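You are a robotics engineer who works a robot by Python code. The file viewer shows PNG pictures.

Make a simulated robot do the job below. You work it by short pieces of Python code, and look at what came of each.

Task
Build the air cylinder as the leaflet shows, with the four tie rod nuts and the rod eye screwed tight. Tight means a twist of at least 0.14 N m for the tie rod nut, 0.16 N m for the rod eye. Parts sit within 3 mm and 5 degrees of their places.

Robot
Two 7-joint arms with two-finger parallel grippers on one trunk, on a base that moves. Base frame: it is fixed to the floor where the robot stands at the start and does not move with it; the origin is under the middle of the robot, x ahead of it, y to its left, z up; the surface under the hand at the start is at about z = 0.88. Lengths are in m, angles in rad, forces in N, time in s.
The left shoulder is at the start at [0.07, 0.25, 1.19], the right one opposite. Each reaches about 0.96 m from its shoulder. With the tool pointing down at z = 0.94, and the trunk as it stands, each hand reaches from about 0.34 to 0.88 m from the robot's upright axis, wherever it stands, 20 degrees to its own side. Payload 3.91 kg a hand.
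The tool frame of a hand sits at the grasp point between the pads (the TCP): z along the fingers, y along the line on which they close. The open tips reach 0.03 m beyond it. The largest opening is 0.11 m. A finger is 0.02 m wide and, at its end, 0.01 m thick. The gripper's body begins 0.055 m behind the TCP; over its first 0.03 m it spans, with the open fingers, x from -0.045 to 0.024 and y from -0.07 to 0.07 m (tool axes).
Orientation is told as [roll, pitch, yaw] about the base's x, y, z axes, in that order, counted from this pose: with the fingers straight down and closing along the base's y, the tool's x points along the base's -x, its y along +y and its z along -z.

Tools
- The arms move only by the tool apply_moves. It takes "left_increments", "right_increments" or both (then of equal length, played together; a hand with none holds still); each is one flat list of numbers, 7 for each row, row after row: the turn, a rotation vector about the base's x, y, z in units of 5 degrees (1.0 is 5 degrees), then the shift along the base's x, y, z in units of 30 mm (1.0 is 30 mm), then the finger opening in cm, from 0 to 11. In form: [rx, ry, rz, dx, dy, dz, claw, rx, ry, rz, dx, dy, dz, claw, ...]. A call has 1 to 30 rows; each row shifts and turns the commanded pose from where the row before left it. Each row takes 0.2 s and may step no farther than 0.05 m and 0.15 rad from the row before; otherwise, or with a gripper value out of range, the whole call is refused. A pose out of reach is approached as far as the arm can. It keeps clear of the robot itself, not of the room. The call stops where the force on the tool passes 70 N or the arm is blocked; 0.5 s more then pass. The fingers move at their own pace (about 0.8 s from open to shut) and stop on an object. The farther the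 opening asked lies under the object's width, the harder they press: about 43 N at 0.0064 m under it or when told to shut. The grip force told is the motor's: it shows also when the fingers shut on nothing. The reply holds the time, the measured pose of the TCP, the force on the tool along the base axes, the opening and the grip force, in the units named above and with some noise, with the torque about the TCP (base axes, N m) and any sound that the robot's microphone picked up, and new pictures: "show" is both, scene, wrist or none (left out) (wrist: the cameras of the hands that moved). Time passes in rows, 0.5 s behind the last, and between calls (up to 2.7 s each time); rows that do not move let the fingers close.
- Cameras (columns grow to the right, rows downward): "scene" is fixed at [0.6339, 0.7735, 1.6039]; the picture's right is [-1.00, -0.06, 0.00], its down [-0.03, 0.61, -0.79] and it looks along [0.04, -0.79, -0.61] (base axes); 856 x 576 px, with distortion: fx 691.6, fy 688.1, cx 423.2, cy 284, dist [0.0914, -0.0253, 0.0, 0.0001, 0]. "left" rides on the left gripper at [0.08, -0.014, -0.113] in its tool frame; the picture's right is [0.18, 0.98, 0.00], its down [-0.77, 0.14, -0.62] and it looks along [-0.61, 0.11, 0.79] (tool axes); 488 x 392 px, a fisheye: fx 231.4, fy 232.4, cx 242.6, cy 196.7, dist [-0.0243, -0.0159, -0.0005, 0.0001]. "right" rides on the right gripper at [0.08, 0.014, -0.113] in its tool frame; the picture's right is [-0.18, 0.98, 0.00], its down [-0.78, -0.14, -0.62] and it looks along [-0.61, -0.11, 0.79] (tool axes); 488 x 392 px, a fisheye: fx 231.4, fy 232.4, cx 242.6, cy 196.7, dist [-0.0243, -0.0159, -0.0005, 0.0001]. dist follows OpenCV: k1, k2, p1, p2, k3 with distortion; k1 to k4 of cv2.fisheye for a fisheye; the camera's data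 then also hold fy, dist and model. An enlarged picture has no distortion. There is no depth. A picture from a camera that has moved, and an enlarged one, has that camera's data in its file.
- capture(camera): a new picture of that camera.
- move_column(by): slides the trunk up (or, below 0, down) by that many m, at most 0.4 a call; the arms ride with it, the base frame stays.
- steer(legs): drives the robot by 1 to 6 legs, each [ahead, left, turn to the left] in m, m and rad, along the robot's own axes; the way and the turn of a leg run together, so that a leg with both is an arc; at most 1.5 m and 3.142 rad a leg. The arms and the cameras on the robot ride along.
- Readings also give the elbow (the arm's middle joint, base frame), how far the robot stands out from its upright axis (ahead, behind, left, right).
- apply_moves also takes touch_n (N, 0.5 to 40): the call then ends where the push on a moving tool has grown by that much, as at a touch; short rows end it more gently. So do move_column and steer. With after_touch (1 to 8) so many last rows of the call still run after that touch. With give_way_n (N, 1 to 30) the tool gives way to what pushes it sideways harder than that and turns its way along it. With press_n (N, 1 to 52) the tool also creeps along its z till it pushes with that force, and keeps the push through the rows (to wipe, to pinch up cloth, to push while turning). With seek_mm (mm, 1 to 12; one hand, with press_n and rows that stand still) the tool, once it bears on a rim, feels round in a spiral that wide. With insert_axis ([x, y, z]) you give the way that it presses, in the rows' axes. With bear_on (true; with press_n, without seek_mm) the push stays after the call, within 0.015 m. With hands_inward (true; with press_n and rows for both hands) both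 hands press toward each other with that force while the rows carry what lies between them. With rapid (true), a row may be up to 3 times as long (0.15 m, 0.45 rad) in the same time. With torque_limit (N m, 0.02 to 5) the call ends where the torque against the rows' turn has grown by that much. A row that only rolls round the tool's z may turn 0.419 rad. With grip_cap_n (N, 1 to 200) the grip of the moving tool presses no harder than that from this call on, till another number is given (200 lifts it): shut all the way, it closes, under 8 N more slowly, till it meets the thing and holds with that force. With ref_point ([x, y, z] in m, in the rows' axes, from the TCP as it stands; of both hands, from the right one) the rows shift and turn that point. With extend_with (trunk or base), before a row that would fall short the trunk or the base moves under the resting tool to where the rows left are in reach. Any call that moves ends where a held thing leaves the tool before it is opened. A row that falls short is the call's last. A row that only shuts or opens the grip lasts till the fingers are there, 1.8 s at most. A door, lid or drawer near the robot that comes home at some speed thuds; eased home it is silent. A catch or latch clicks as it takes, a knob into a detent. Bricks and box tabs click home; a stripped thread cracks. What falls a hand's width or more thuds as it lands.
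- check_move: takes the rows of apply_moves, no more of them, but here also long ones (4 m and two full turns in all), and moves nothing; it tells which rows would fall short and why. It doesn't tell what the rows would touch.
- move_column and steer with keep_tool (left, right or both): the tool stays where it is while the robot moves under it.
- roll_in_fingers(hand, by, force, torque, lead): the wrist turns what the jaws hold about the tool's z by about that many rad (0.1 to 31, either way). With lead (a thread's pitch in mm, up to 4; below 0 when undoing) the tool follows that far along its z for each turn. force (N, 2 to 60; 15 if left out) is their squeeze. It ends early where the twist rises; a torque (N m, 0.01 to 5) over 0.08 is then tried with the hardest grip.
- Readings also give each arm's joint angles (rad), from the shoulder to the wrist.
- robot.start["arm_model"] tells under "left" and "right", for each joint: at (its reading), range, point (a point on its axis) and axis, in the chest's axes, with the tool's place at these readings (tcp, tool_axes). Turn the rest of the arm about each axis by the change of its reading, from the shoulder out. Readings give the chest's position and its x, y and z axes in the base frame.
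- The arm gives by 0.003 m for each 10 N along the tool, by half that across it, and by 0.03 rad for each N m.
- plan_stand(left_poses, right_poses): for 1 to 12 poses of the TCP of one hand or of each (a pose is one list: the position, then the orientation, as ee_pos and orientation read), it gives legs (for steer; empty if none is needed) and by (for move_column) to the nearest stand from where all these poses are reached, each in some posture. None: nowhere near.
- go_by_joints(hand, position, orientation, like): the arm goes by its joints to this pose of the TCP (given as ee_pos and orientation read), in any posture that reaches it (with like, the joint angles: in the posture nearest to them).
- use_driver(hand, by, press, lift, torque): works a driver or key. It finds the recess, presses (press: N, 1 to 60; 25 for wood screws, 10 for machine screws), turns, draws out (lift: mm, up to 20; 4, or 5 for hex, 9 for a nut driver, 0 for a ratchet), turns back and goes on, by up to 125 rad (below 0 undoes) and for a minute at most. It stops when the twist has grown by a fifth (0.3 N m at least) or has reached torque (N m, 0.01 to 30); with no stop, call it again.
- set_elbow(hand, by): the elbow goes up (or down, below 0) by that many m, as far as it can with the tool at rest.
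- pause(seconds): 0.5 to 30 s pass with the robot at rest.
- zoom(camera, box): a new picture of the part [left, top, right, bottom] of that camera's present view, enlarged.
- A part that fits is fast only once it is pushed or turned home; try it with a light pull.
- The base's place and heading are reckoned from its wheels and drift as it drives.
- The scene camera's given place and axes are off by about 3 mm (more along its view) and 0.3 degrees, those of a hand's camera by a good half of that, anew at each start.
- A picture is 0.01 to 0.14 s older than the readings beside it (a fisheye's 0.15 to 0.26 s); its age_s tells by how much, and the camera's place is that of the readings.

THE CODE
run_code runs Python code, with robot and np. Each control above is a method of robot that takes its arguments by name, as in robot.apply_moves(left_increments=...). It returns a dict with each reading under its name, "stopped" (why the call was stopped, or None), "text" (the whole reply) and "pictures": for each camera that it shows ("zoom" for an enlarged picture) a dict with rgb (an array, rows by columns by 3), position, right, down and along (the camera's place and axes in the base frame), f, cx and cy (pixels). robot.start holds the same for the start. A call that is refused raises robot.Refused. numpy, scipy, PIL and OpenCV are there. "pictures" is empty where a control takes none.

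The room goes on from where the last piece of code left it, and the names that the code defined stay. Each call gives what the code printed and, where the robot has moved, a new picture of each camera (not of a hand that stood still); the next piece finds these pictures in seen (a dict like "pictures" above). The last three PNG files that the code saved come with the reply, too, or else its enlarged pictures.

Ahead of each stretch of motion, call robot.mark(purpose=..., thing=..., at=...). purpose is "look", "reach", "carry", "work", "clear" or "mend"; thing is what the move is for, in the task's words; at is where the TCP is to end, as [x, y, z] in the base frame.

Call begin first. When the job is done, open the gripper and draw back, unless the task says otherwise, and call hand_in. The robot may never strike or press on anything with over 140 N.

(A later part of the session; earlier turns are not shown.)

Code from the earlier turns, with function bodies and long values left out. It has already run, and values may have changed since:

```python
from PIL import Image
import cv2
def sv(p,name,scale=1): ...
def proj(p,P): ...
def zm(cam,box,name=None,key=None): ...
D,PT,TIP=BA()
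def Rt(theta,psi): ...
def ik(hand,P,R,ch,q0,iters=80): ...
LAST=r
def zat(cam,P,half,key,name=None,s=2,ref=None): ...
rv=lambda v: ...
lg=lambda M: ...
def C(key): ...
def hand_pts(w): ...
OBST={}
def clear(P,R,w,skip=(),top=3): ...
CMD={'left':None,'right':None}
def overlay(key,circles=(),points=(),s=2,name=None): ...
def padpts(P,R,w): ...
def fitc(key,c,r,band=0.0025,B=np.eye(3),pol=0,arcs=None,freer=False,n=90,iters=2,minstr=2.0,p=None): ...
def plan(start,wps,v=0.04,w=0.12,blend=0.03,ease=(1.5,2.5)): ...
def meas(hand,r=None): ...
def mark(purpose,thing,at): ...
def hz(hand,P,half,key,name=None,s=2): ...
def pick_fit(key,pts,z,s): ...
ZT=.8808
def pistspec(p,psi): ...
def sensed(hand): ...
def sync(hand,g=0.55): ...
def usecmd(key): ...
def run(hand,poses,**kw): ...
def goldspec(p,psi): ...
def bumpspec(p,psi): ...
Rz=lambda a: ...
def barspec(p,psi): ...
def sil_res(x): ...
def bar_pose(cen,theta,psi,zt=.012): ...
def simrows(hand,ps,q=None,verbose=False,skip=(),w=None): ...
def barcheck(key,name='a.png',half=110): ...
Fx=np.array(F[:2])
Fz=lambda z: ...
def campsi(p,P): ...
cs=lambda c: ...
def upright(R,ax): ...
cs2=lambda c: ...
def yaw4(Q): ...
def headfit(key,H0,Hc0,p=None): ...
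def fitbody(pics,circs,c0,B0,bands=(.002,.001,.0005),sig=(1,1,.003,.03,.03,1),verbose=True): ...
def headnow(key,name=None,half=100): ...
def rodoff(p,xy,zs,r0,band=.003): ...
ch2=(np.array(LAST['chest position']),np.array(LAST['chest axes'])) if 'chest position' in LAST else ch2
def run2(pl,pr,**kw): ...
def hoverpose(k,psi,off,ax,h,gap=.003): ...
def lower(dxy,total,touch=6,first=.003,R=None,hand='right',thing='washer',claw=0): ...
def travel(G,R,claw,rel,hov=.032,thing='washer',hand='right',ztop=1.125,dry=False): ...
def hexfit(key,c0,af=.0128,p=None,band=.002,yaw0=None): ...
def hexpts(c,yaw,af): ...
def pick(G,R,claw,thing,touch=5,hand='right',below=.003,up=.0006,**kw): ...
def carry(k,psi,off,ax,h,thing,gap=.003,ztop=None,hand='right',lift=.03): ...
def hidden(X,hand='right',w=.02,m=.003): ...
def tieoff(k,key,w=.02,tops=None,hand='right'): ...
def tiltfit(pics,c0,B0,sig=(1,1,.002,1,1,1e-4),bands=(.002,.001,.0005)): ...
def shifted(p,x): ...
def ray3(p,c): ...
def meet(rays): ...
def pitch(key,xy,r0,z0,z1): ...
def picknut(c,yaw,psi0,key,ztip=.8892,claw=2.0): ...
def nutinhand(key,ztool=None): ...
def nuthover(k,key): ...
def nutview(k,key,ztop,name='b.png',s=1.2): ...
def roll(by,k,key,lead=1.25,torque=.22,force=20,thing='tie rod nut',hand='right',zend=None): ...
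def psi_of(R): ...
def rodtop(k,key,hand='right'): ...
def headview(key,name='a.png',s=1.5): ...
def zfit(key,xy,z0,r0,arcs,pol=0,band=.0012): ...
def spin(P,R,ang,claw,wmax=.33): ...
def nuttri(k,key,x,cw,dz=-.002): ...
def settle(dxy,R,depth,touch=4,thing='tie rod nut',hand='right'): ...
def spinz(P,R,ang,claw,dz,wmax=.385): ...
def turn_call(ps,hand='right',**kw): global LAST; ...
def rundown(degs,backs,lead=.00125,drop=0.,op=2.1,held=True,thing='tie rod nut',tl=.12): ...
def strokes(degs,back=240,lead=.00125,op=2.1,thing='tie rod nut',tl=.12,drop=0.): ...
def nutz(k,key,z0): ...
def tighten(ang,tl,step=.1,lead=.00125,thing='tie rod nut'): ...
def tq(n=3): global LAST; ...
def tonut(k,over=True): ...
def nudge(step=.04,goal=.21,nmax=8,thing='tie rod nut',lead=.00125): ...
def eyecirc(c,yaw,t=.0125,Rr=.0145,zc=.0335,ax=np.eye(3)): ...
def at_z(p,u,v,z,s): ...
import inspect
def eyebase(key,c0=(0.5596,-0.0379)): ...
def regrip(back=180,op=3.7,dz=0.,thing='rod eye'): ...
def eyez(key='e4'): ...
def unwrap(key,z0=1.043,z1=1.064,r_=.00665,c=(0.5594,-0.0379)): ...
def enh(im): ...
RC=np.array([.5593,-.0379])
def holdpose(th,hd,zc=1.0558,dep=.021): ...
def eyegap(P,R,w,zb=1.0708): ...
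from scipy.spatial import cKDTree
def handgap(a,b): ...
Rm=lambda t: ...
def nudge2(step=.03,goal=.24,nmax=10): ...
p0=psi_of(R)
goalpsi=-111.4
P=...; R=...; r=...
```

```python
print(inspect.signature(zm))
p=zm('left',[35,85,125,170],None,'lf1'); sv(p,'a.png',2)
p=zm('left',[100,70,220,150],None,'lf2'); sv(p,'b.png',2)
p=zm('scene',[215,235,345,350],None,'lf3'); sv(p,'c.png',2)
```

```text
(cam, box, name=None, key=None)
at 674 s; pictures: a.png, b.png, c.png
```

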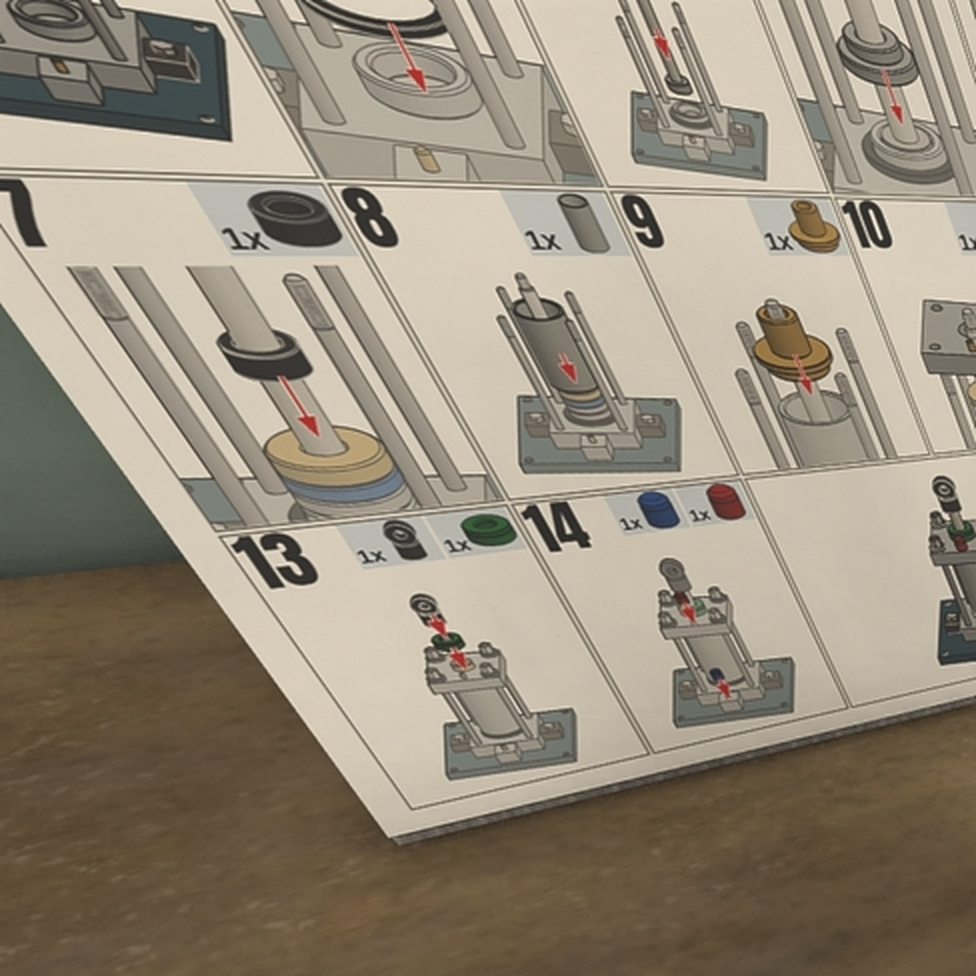

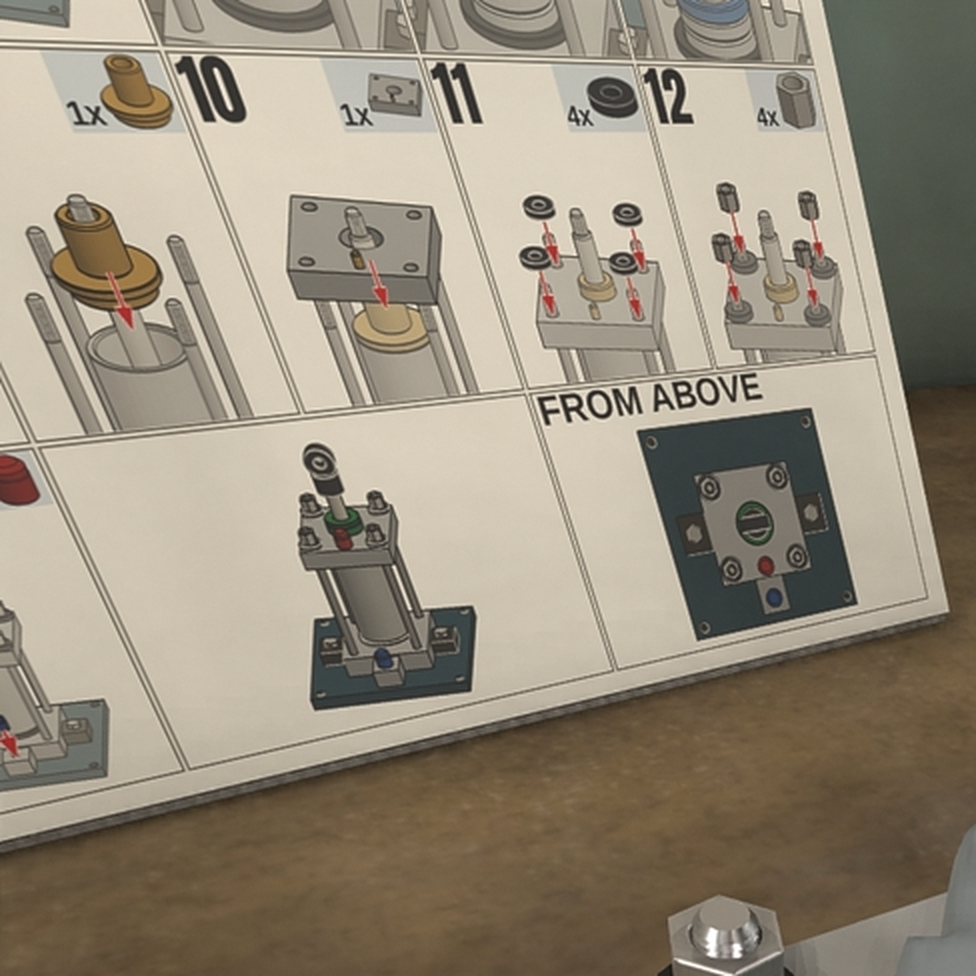

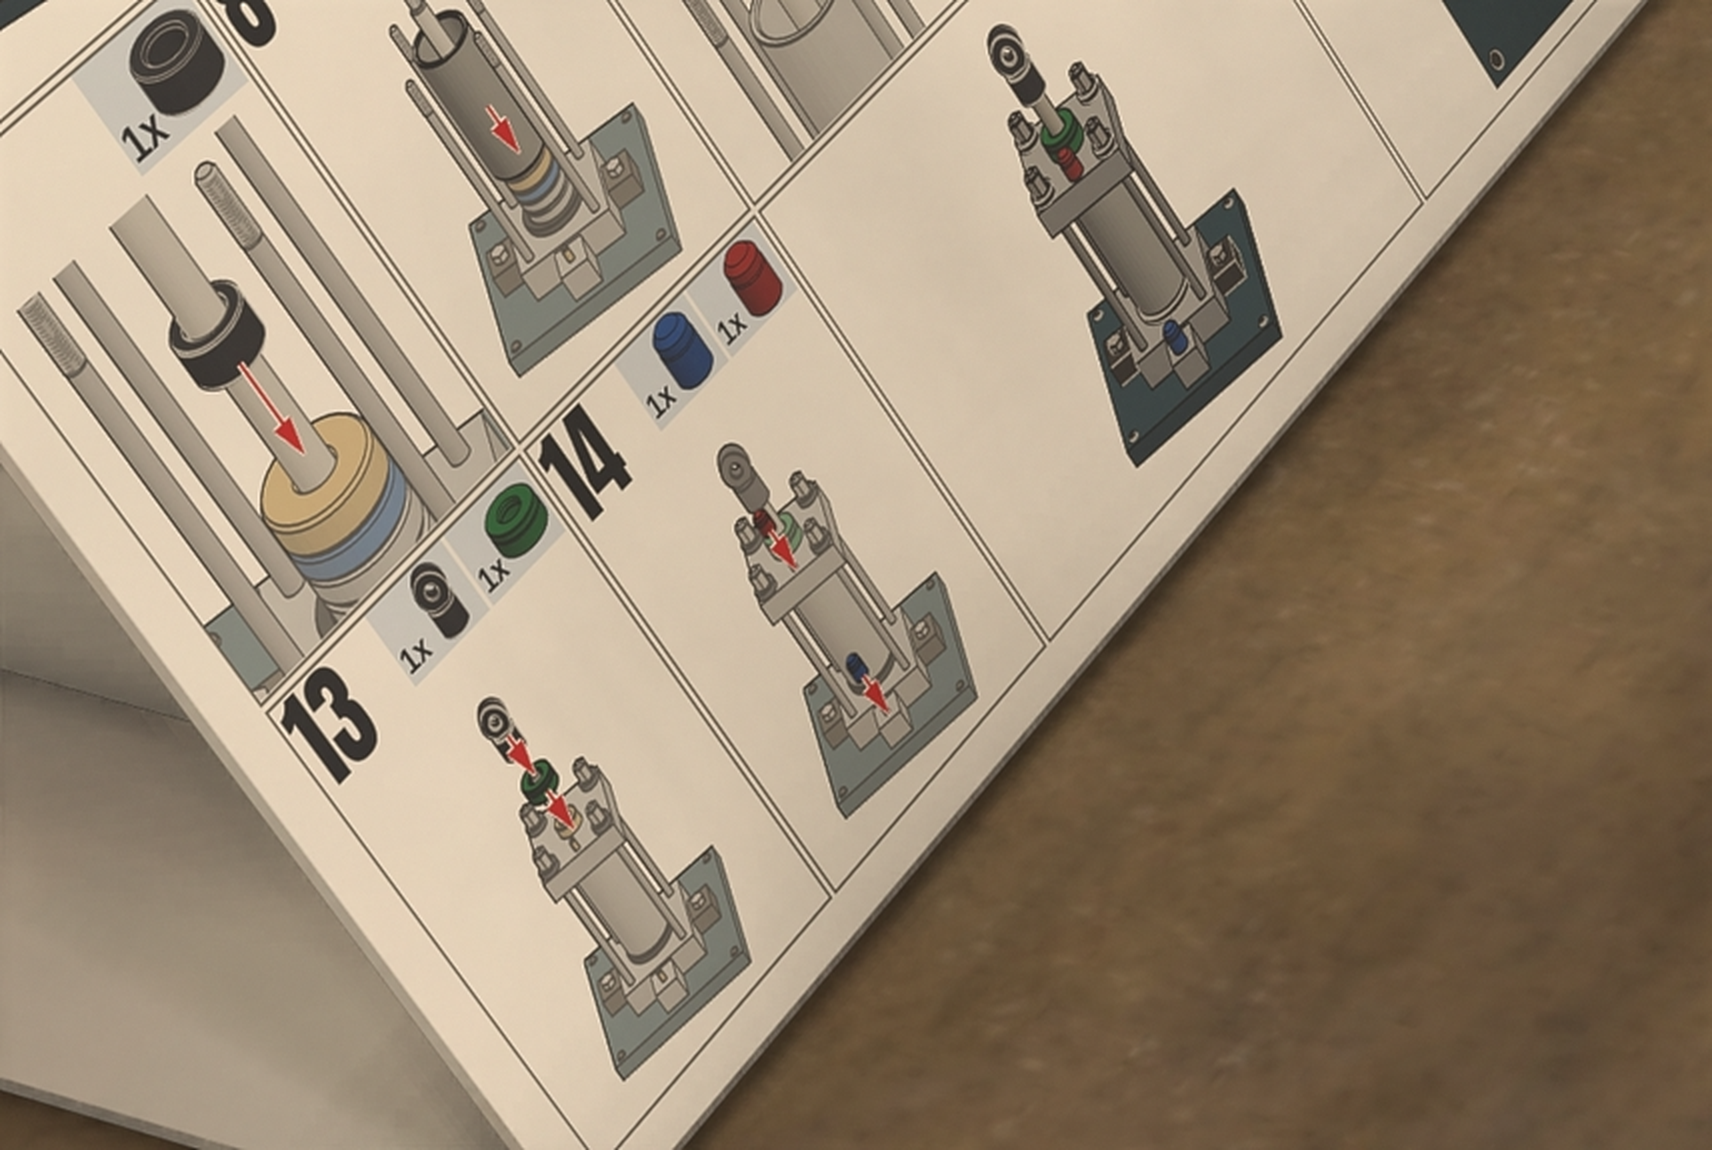

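```python
OBST['rod']=(*RC,.007,1.071); OBST['eye']=(*RC,.0137,1.1165)
PB=np.r_[OBST['bluecap'][:2],.889]; PR=np.r_[OBST['red'][:2],.889]
ims=[]
for n,X in (('B',PB),('R',PR)):
    zat('scene',X,12,'cs'+n); hz('right',X,14,'cr'+n)
    for k in ('cs'+n,'cr'+n):
        im=overlay(k,circles=[(np.r_[X[:2],ZT],.0075),(np.r_[X[:2],.896],.0048)],s=1); ims.append(cv2.resize(im,(int(im.shape[1]*450/im.shape[0]),450)))
Image.fromarray(np.vstack([np.hstack(ims[:2]),np.hstack(ims[2:])])).save('a.png')
zat('scene',PT['pin'],18,'pinS'); overlay('pinS',points=[PT['pin']],s=1,name='b.png')
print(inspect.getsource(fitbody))
```

```text
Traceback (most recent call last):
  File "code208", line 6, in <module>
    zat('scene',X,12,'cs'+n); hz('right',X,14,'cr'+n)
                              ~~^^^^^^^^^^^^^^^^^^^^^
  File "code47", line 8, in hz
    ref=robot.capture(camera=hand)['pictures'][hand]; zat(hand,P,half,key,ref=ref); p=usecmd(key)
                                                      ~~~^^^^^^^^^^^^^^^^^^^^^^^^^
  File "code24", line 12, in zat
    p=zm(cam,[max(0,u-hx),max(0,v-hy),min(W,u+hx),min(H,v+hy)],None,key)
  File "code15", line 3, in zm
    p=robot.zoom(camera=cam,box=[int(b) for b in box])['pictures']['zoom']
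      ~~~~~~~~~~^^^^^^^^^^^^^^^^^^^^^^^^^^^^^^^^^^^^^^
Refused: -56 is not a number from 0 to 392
at 674 s; pictures: 993_zoom.png
```

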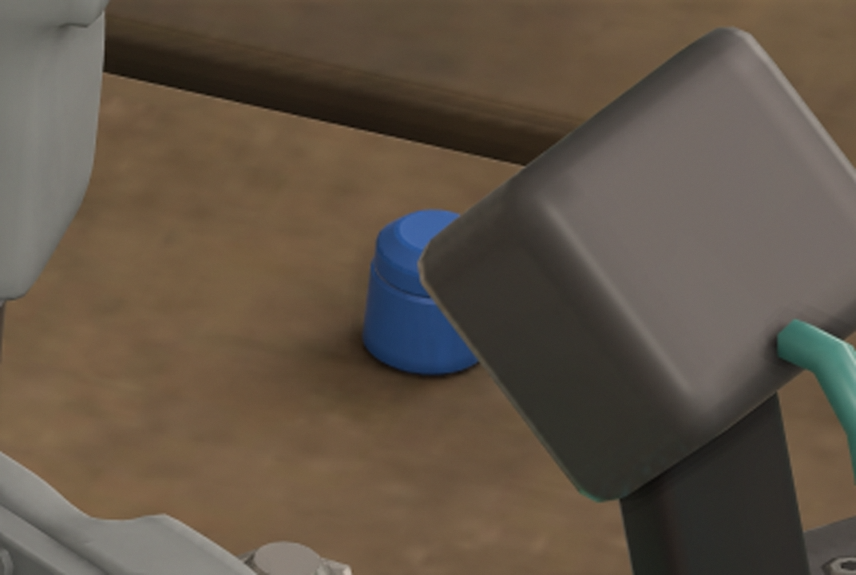

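```python
zat('scene',PR,12,'csR')
def capcirc(c,r_=.0076,h=.0158): return [(np.r_[c[:2],c[2]],r_),(np.r_[c[:2],c[2]+.0098],r_),(np.r_[c[:2],c[2]+h],.0047)]
im1=overlay('e6',circles=capcirc(np.r_[PB[:2],ZT]),s=4); u,v=proj(C('e6'),PB)[0]*4; im1=im1[int(v-250):int(v+250),int(u-250):int(u+250)]
im2=overlay('csR',circles=capcirc(np.r_[PR[:2],ZT]),s=1)[38:538,178:678]
Image.fromarray(np.hstack([im1,im2])).save('a.png')
SC=robot.start['pictures']['scene']['position'] if 'pictures' in robot.start else np.array([.6339,.7735,1.6039])
SC=np.array(SC)
def segd(a,b,c,d):
    A=a+(b-a)*np.linspace(0,1,40)[:,None]; B=c+(d-c)*np.linspace(0,1,200)[:,None]; return cKDTree(B).query(A)[0].min()
HP=np.r_[OBST['hpin'][:2],1.037]
qL=np.array(LAST['left_joint angles']); P0,R0_=CMD['left']; B1=P0-.03*R0_[:,2]
res=[]
for x in (.5,.56,.62,.68,.74):
 for y in (.12,.18,.24,.3):
  for z in (1.0,1.07,1.15):
   for th,hdg in ((80,-61),(70,-45),(60,-30)):
    R=Rt(th,hdg); P=np.array([x,y,z]); q=qL.copy(); ok=True
    for t in np.linspace(0,1,7):
        q,e,el=ik('left',B1+(P-B1)*t,rv(t*lg(R@R0_.T))@R0_,ch2,q,20)
        if e>.001 or q[3]>2.49 or abs(q[6])>2.9: ok=False;break
    if not ok: continue
    wr=P-.23*R[:,2]; W=np.vstack([P+p[::7]@R.T for p in hand_pts(.025).values()])
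    los=[min(segd(el,wr,X,SC)-.065,cKDTree(X+(SC-X)*np.linspace(0,1,200)[:,None]).query(W)[0].min()-.01) for X in (PT['pin'],HP)]
    res.append((round(np.linalg.norm(P-B1),3),x,y,z,th,hdg,np.round(los,3),np.round(el,2)))
for r_ in sorted([a for a in res if min(a[6])>.012],key=lambda a:a[0])[:12]: print(r_)
print(len(res))
```

```text
(np.float64(0.189), 0.56, 0.18, 1.0, 80, -61, array([0.026, 0.095]), array([0.28, 0.58, 1.24]))
(np.float64(0.19), 0.5, 0.18, 1.0, 80, -61, array([0.037, 0.121]), array([0.26, 0.59, 1.27]))
(np.float64(0.197), 0.68, 0.12, 1.0, 80, -61, array([0.037, 0.067]), array([0.34, 0.55, 1.1 ]))
(np.float64(0.227), 0.68, 0.18, 1.07, 80, -61, array([0.023, 0.045]), array([0.31, 0.58, 1.19]))
(np.float64(0.235), 0.74, 0.12, 1.07, 80, -61, array([0.029, 0.083]), array([0.39, 0.53, 1.19]))
(np.float64(0.236), 0.56, 0.24, 1.07, 80, -61, array([0.022, 0.077]), array([0.21, 0.59, 1.29]))
(np.float64(0.236), 0.56, 0.24, 1.07, 70, -45, array([0.017, 0.057]), array([0.18, 0.6 , 1.26]))
(np.float64(0.237), 0.5, 0.24, 1.07, 80, -61, array([0.028, 0.103]), array([0.17, 0.59, 1.32]))
(np.float64(0.237), 0.68, 0.18, 1.0, 80, -61, array([0.048, 0.092]), array([0.3 , 0.57, 1.08]))
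(np.float64(0.237), 0.68, 0.18, 1.0, 70, -45, array([0.022, 0.058]), array([0.32, 0.57, 1.18]))
(np.float64(0.244), 0.74, 0.12, 1.0, 80, -61, array([0.082, 0.11 ]), array([0.38, 0.53, 1.11]))
(np.float64(0.244), 0.74, 0.12, 1.0, 70, -45, array([0.016, 0.077]), array([0.39, 0.53, 1.15]))
133
at 674 s; pictures: a.png
```

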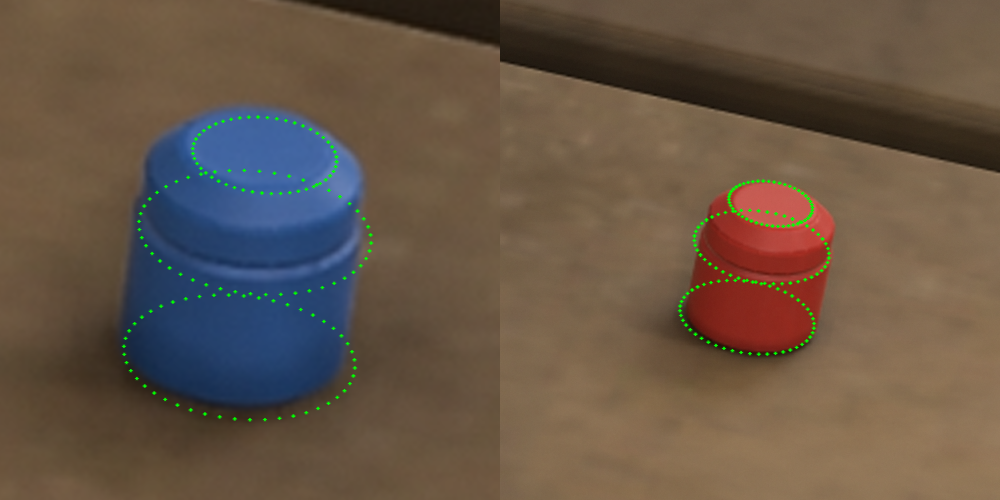

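```python
uR=np.array([np.cos(np.radians(158.55)),np.sin(np.radians(158.55)),0]); uT=np.cross([0,0,1],uR)
def headgap(P,R,w):
    out=[]
    for part,pts in hand_pts(w).items():
        W=P+pts@R.T; L=np.c_[(W-np.r_[Fx,0])@uR,(W-np.r_[Fx,0])@uT,W[:,2]]
        d=np.abs(L-[0,0,1.0202])-[.0425,.0425,.0085]; out.append((round(1e3*(np.linalg.norm(np.maximum(d,0),axis=1)+np.minimum(d.max(1),0)).min(),1),part))
    return min(out)
def capgrip(base,R,low=.0028,ahead=.0035):
    "TCP for a cap whose base centre is at base; lowest pad corner 'low' above the base, axis 'ahead' of that corner"
    s=-np.sign(R[2,0]) if abs(R[2,0])>1e-6 else 1; corner=.030*R[:,2]+s*.0096*R[:,0]
    h=R[:,2].copy(); h[2]=0; h=h/np.linalg.norm(h)
    return base+[0,0,low]-h*ahead-corner
skipH=('headon','cap','barrel','bushF','tNL','tNR','nuttNL','nuttNR','watNL','watNR','tFL','tFR','nuttFL','nuttFR','watFL','watFR','wiper','hpin','rod','eye')
BB=np.r_[PT['pin'][:2],.9105]
qR=np.array(LAST['right_joint angles'])
for th,ps_ in ((-24,158.55),(-28,158.55),(-32,158.55),(24,-21.45),(28,-21.45),(32,-21.45)):
    R=Rt(th,ps_); G=capgrip(BB,R)
    print(th,'head',[headgap(G+[0,0,dz],R,.022) for dz in (0,.015)],clear(G,R,.022,skip=('headon','cap'),top=2))
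    P0,R0_=CMD['right']; Gp=capgrip(np.r_[PB[:2],ZT],R)
    ps=plan((P0,R0_,2.2),[(P0+[0,0,.04],R0_,2.2),(Gp-.04*R[:,2],R,2.2),(Gp,R,2.2),(Gp+[0,0,.06],R,2.2),(G+.04*uR+[0,0,.02],R,2.2),(G,R,2.2)])
    simrows('right',ps,q=qR,skip=skipH+('bluecap',))
```

```text
-24 head [(np.float64(7.5), 'box'), (np.float64(9.8), 'box')] [(7.0, 'tips', 'watNR'), (7.1, 'tips', 'watNL')]
rows 28 max err 0.0001 max step 0.13 min|j6| 1.37 arm (66, 'nuttNR', 27) hand ((19.4, 'tips', 'table'), 15) end [ 1.45 -0.08 -1.65  1.74  1.03 -1.63  1.83] [ 0.36 -0.35  1.14]
-28 head [(np.float64(15.0), 'box'), (np.float64(16.5), 'box')] [(7.5, 'tips', 'watNR'), (7.6, 'tips', 'watNL')]
rows 28 max err 0.0001 max step 0.13 min|j6| 1.37 arm (71, 'nuttNR', 27) hand ((17.1, 'tips', 'table'), 15) end [ 1.43 -0.08 -1.66  1.76  0.95 -1.67  1.86] [ 0.36 -0.35  1.13]
-32 head [(np.float64(22.5), 'box'), (np.float64(23.6), 'box')] [(8.0, 'tips', 'watNR'), (8.1, 'tips', 'watNL')]
rows 28 max err 0.0001 max step 0.14 min|j6| 1.37 arm (77, 'headon', 27) hand ((14.7, 'tips', 'table'), 15) end [ 1.4  -0.09 -1.66  1.78  0.86 -1.71  1.87] [ 0.36 -0.34  1.12]
24 head [(np.float64(25.7), 'rail'), (np.float64(24.7), 'rail')] [(5.1, 'cam', 'eye'), (7.0, 'tips', 'watNR')]
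rows 28 max err 0.0001 max step 0.13 min|j6| 1.29 arm (68, 'nuttNR', 27) hand ((19.6, 'tips', 'table'), 15) end [ 1.54 -0.09 -1.73  1.74  1.11 -1.54 -1.26] [ 0.37 -0.35  1.18]
28 head [(np.float64(32.0), 'rail'), (np.float64(31.1), 'rail')] [(7.5, 'tips', 'watNR'), (7.6, 'tips', 'watNL')]
rows 28 max err 0.0001 max step 0.12 min|j6| 1.27 arm (74, 'headon', 27) hand ((17.3, 'tips', 'table'), 15) end [ 1.55 -0.1  -1.76  1.76  1.05 -1.55 -1.21] [ 0.37 -0.34  1.18]
32 head [(np.float64(38.4), 'rail'), (np.float64(37.4), 'rail')] [(8.0, 'tips', 'watNR'), (8.1, 'tips', 'watNL')]
rows 28 max err 0.0001 max step 0.11 min|j6| 1.26 arm (80, 'headon', 27) hand ((14.9, 'tips', 'table'), 15) end [ 1.56 -0.12 -1.79  1.78  0.99 -1.57 -1.16] [ 0.37 -0.34  1.18]
at 674 s; pictures: none, as the robot has not moved
```

```python
PB=np.array([.4604,-.3551,ZT]); RB=Rt(-27,158.55); GB=capgrip(PB,RB); HB=GB-.028*RB[:,2]+[0,0,.004]
P0,R0_=CMD['left']; PKL=np.array([.72,.14,1.01])
pl=[(P0,R0_,2.4)]*2+plan((P0,R0_,2.4),[(P0-.045*R0_[:,2]+[0,0,.002],R0_,2.4,.018),(np.array([.62,.085,1.075]),R0_,3.,.03),(PKL,R0_,3.,.03)],blend=.02)
Pr,Rr=CMD['right']; Rm=lambda t: rv(t*lg(RB@Rr.T))@Rr
pr=[(Pr,Rr,0)]*2+[(Pr,Rr,2.4)]*2+plan((Pr,Rr,2.4),[(Pr+[0,0,.05],Rr,2.4,.022),(np.r_[Pr[:2]*.45+HB[:2]*.55,1.11],Rm(.55),2.6,.04),(HB-.04*RB[:,2]+[0,0,.015],RB,2.6,.04),(HB,RB,2.6,.02)],blend=.025,w=.13)
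simrows('left',pl[2:],skip=('rod','eye')); simrows('right',pr[6:],skip=('rod',))
print([eyegap(p,R,c/100) for p,R,c in pl[:9]])
n=max(len(pl),len(pr)); print(len(pl),len(pr),min(handgap(pl[min(i,len(pl)-1)],pr[i]) for i in range(n)))
print([clear(p,R,c/100,('rod',),1)[0] for p,R,c in pr[3:12]])
```

```text
rows 13 max err 0.0001 max step 0.09 min|j6| 0.03 arm (88, 'rt2', 12) hand ((5.1, 'tips', 'wiper'), 0) end [ 0.99  1.38 -1.3   1.81  0.13  0.28 -1.94] [0.37 0.55 1.14]
rows 17 max err 0.0000 max step 0.14 min|j6| 1.39 arm (162, 'red', 16) hand ((18.4, 'tips', 'bluecap'), 16) end [ 1.47  0.81 -1.69  2.17  0.93 -1.39  1.47] [ 0.15 -0.62  1.16]
[np.float64(1.4), np.float64(1.4), np.float64(1.1), np.float64(2.5), np.float64(16.4), np.float64(24.4), np.float64(38.1), np.float64(60.0), np.float64(84.6)]
15 23 21.9
[(-1.9, 'tips', 'eye'), (-1.9, 'tips', 'eye'), (5.1, 'tips', 'eye'), (21.9, 'tips', 'eye'), (20.3, 'tips', 'eye'), (36.9, 'tips', 'eye'), (58.5, 'tips', 'eye'), (81.4, 'tips', 'eye'), (89.3, 'tips', 'headon')]
at 674 s; pictures: none, as the robot has not moved
```

```python
best=None
for hdg in (-35,-40,-45):
    RK=Rt(82,hdg); PKL=np.array([.72,.14,1.0])
    pl=[(P0,R0_,2.4)]*2+plan((P0,R0_,2.4),[(P0-.045*R0_[:,2]+[0,0,.002],R0_,2.4,.018),(np.array([.62,.085,1.075]),rv(.45*lg(RK@R0_.T))@R0_,3.,.03),(PKL,RK,3.,.03)],blend=.02)
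    q=simrows('left',pl[2:],skip=('rod','eye')); _,_,el=ik('left',PKL,RK,ch2,q,5)
    los=[round(segd(el,PKL-.23*RK[:,2],X,SC)-.065,3) for X in (PT['pin'],HP)]; print(hdg,los)
    if q[5]<-.12 and min(los)>.01: best=pl
if best is not None:
    pl=best; mark('reach','blue cap',GB); r=run2(pl,pr,show='both')
    hz('right',PB+[0,0,.008],22,'cB','a.png',s=1); zat('scene',PB+[0,0,.015],22,'cBs','b.png',s=1)
```

```text
rows 13 max err 0.0000 max step 0.10 min|j6| 0.33 arm (71, 'sealped', 12) hand ((5.1, 'tips', 'wiper'), 0) end [ 0.72  1.35 -1.08  2.02 -0.5  -0.41 -1.31] [0.36 0.54 1.12]
-35 [np.float64(0.037), np.float64(0.112)]
rows 13 max err 0.0001 max step 0.11 min|j6| 0.27 arm (70, 'sealped', 12) hand ((5.1, 'tips', 'wiper'), 0) end [ 0.65  1.35 -0.99  1.98 -0.59 -0.28 -1.23] [0.36 0.55 1.12]
-40 [np.float64(0.048), np.float64(0.12)]
rows 13 max err 0.0001 max step 0.14 min|j6| 0.13 arm (70, 'sealped', 12) hand ((5.1, 'tips', 'wiper'), 0) end [ 0.49  1.33 -0.79  1.94 -0.68 -0.13 -1.18] [0.35 0.55 1.1 ]
-45 [np.float64(0.058), np.float64(0.128)]
t 679.8 stopped: None
left [0.7197 0.1404 0.9993] [-0.013  1.429  2.34 ] F [0.2, 0.4, -0.1] T [0.01, -0.01, -0.02] w 0.0299 g 0.0 
   q [0.473, 1.339, -0.771, 1.955, -0.628, -0.124, -1.23] el [0.3471, 0.5487, 1.0988]
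right [ 0.4402 -0.3468  0.9445] [-0.007 -0.467 -0.359] F [0.2, 0.2, -1.1] T [0.03, 0.02, 0.01] w 0.0256 g 0.1 
   q [1.463, 0.815, -1.663, 2.185, 0.942, -1.405, 1.443] el [0.1469, -0.6199, 1.1562]
  >> left joints allow a turn about the tool's z of: [2.269, -6.283] | right joints allow a turn about the tool's z of: [2.269, -4.887]
   sync left [-0.3  0.5 -0.3] [ 3.3  1.3 -4.7]
   sync right [-1.1  0.6  0.5] [-3.4  6.4 13.3]
at 680 s; pictures: scene, right, left, a.png, b.png
```

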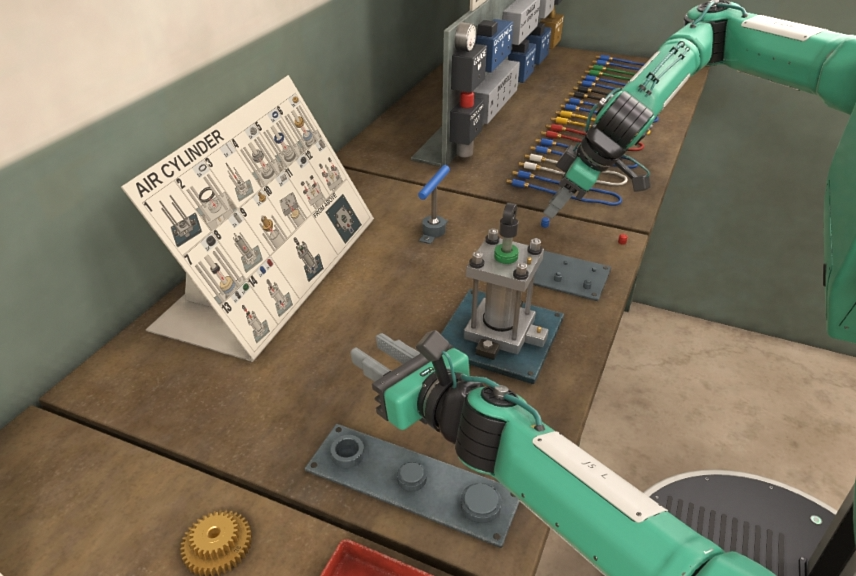

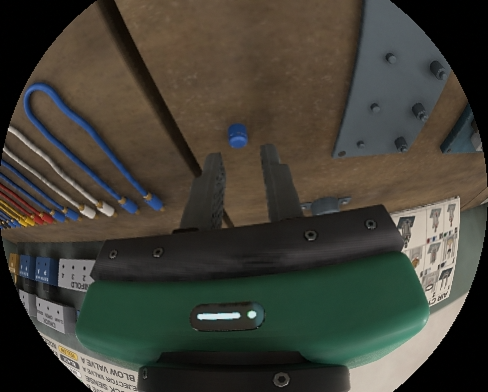

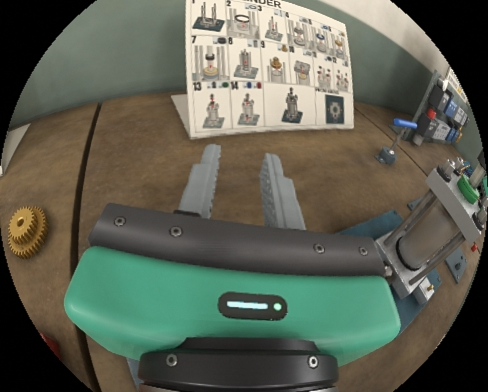

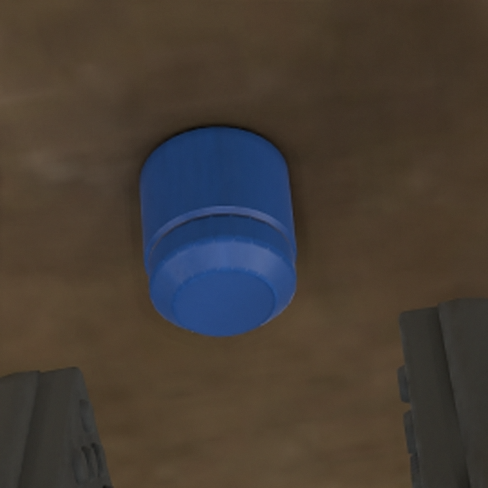

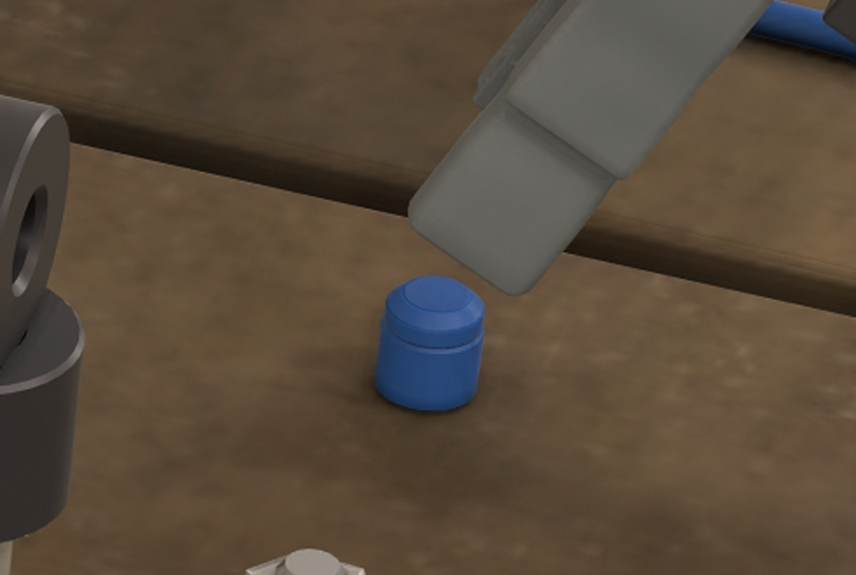

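```python
def capfit(key,base,band=.003):
    c,r_,res,m=fitc(key,base+[0,0,.0158],.0047,band=band,minstr=1.); print(key,'top off mm',np.round((c-base)[:2]*1e3,2),'r',round(r_*1e3,2),res,m); return c-[0,0,.0158]
cb=capfit('cB',PB); cs=capfit('cBs',PB)
overlay('cB',circles=capcirc(cb,.0073),points=padpts(*CMD['right'],.0256+.002),s=2,name='a.png')
overlay('cBs',circles=capcirc(cs,.0073),points=padpts(*CMD['right'],.0256+.019),s=2,name='b.png')
print(cb,cs)
```

```text
cB top off mm [-2.62 -1.41] r 5.0 0.07698969244328147 90
cBs top off mm [-0.49  0.37] r 4.89 0.13475371069208972 90
[ 0.4578 -0.3565  0.8808] [ 0.4599 -0.3547  0.8808]
at 680 s; pictures: a.png, b.png
```

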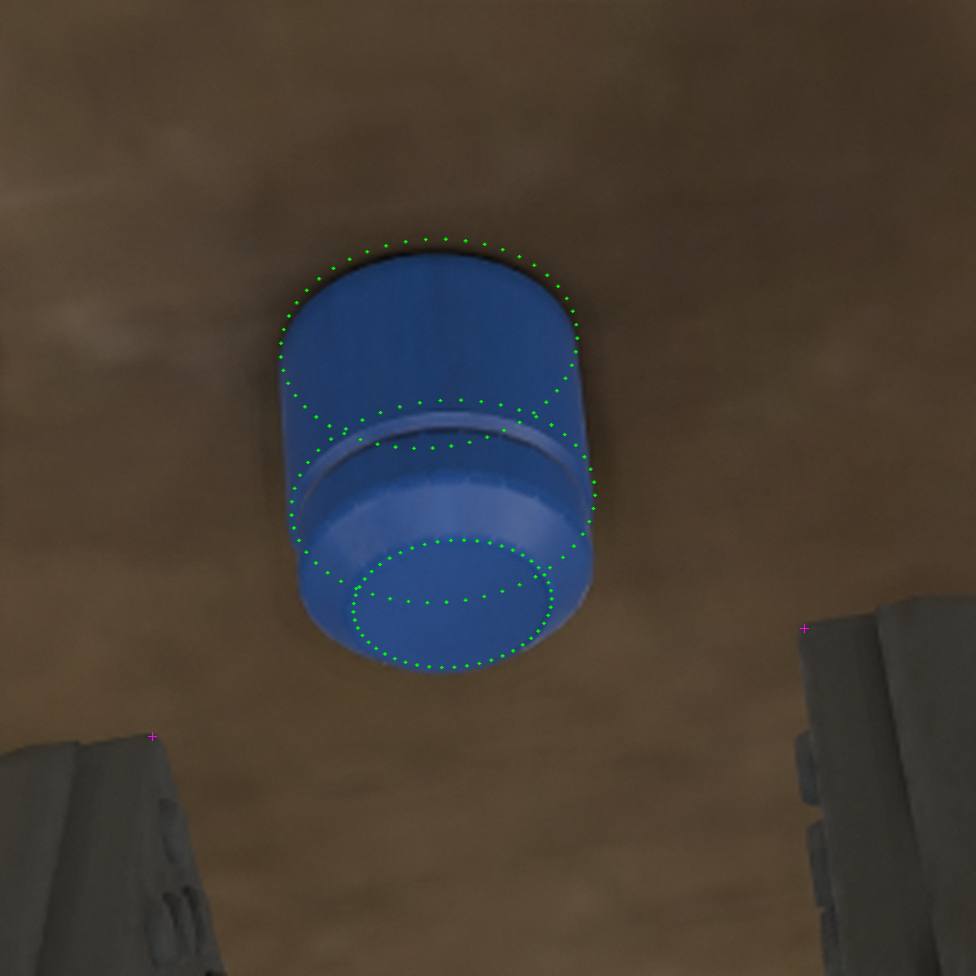

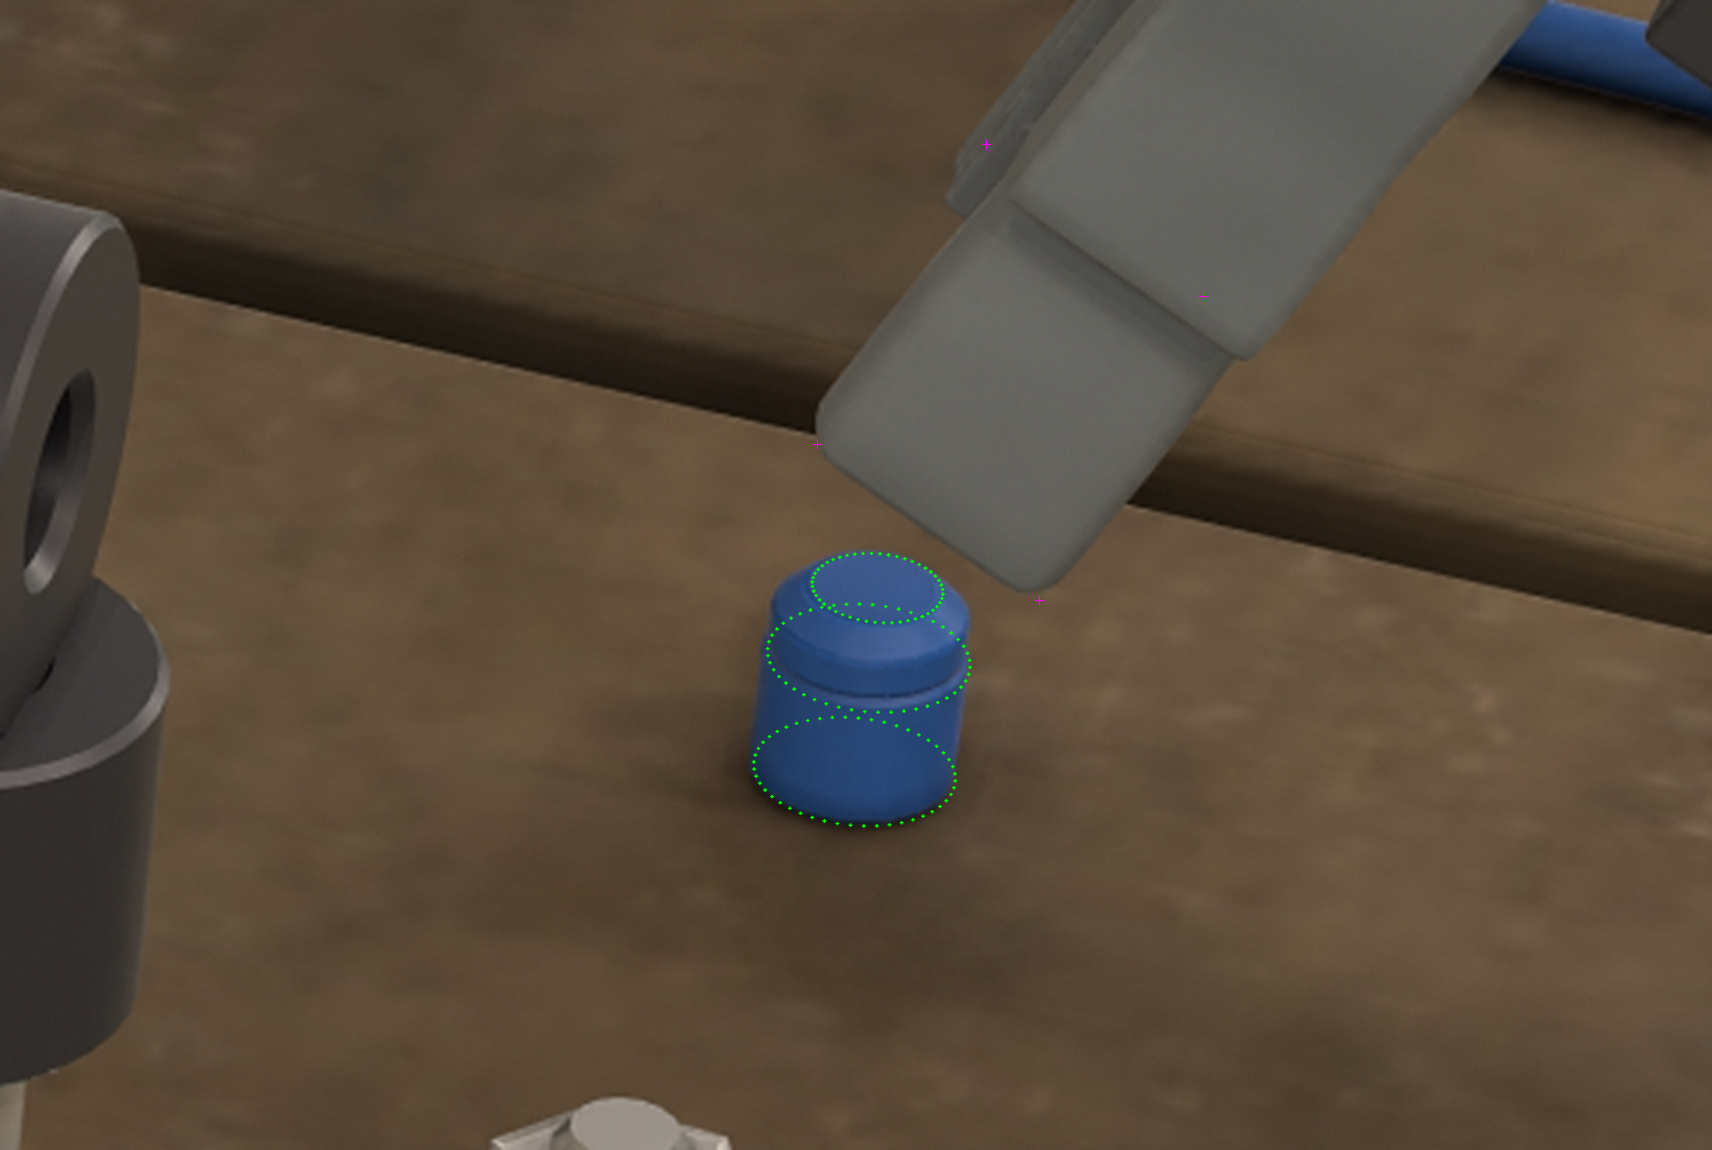

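```python
PBh=PB+.0022*uT+.0003*uR+[0,0,-.0013]
GB=capgrip(PBh,RB,low=.002,ahead=.003)
P0,R0_=CMD['right']
ps=plan((P0,R0_,2.6),[(GB-.014*RB[:,2],RB,2.5),(GB,RB,2.3)],v=.006,blend=.01,ease=(1,2))
mark('reach','blue cap',GB)
r=run('right',ps,touch_n=5)
hz('right',PB+[0,0,.008],24,'cB'); zat('scene',PB+[0,0,.012],18,'cBs')
cb=capfit('cB',PBh)
overlay('cB',circles=capcirc(cb,.0073),points=padpts(*CMD['right'],.025),s=2,name='a.png')
overlay('cBs',circles=capcirc(cs,.0073),points=padpts(*CMD['right'],.023+.019),s=2,name='b.png')
```

```text
t 681.8 stopped: None
right [ 0.4508 -0.3534  0.9135] [-0.004 -0.468 -0.376] F [-0.1, -0.4, 0.1] T [-0.01, -0.01, 0.04] w 0.0237 g 0.0 
   q [1.407, 0.805, -1.679, 2.131, 0.881, -1.363, 1.445] el [0.1514, -0.6193, 1.1371]
  >> right joints allow a turn about the tool's z of: [2.967, -4.887]
   rows 8 meas-target mm [-1.   0.7  0.9] mrad [-2.1  4.3 -3.4]
   sync [-1.2  0.5  1.1] [-1.1  4.5 -4. ]
cB top off mm [-2.42  0.61] r 4.63 0.07033021297055202 90
at 682 s; pictures: scene, right, a.png, b.png
```

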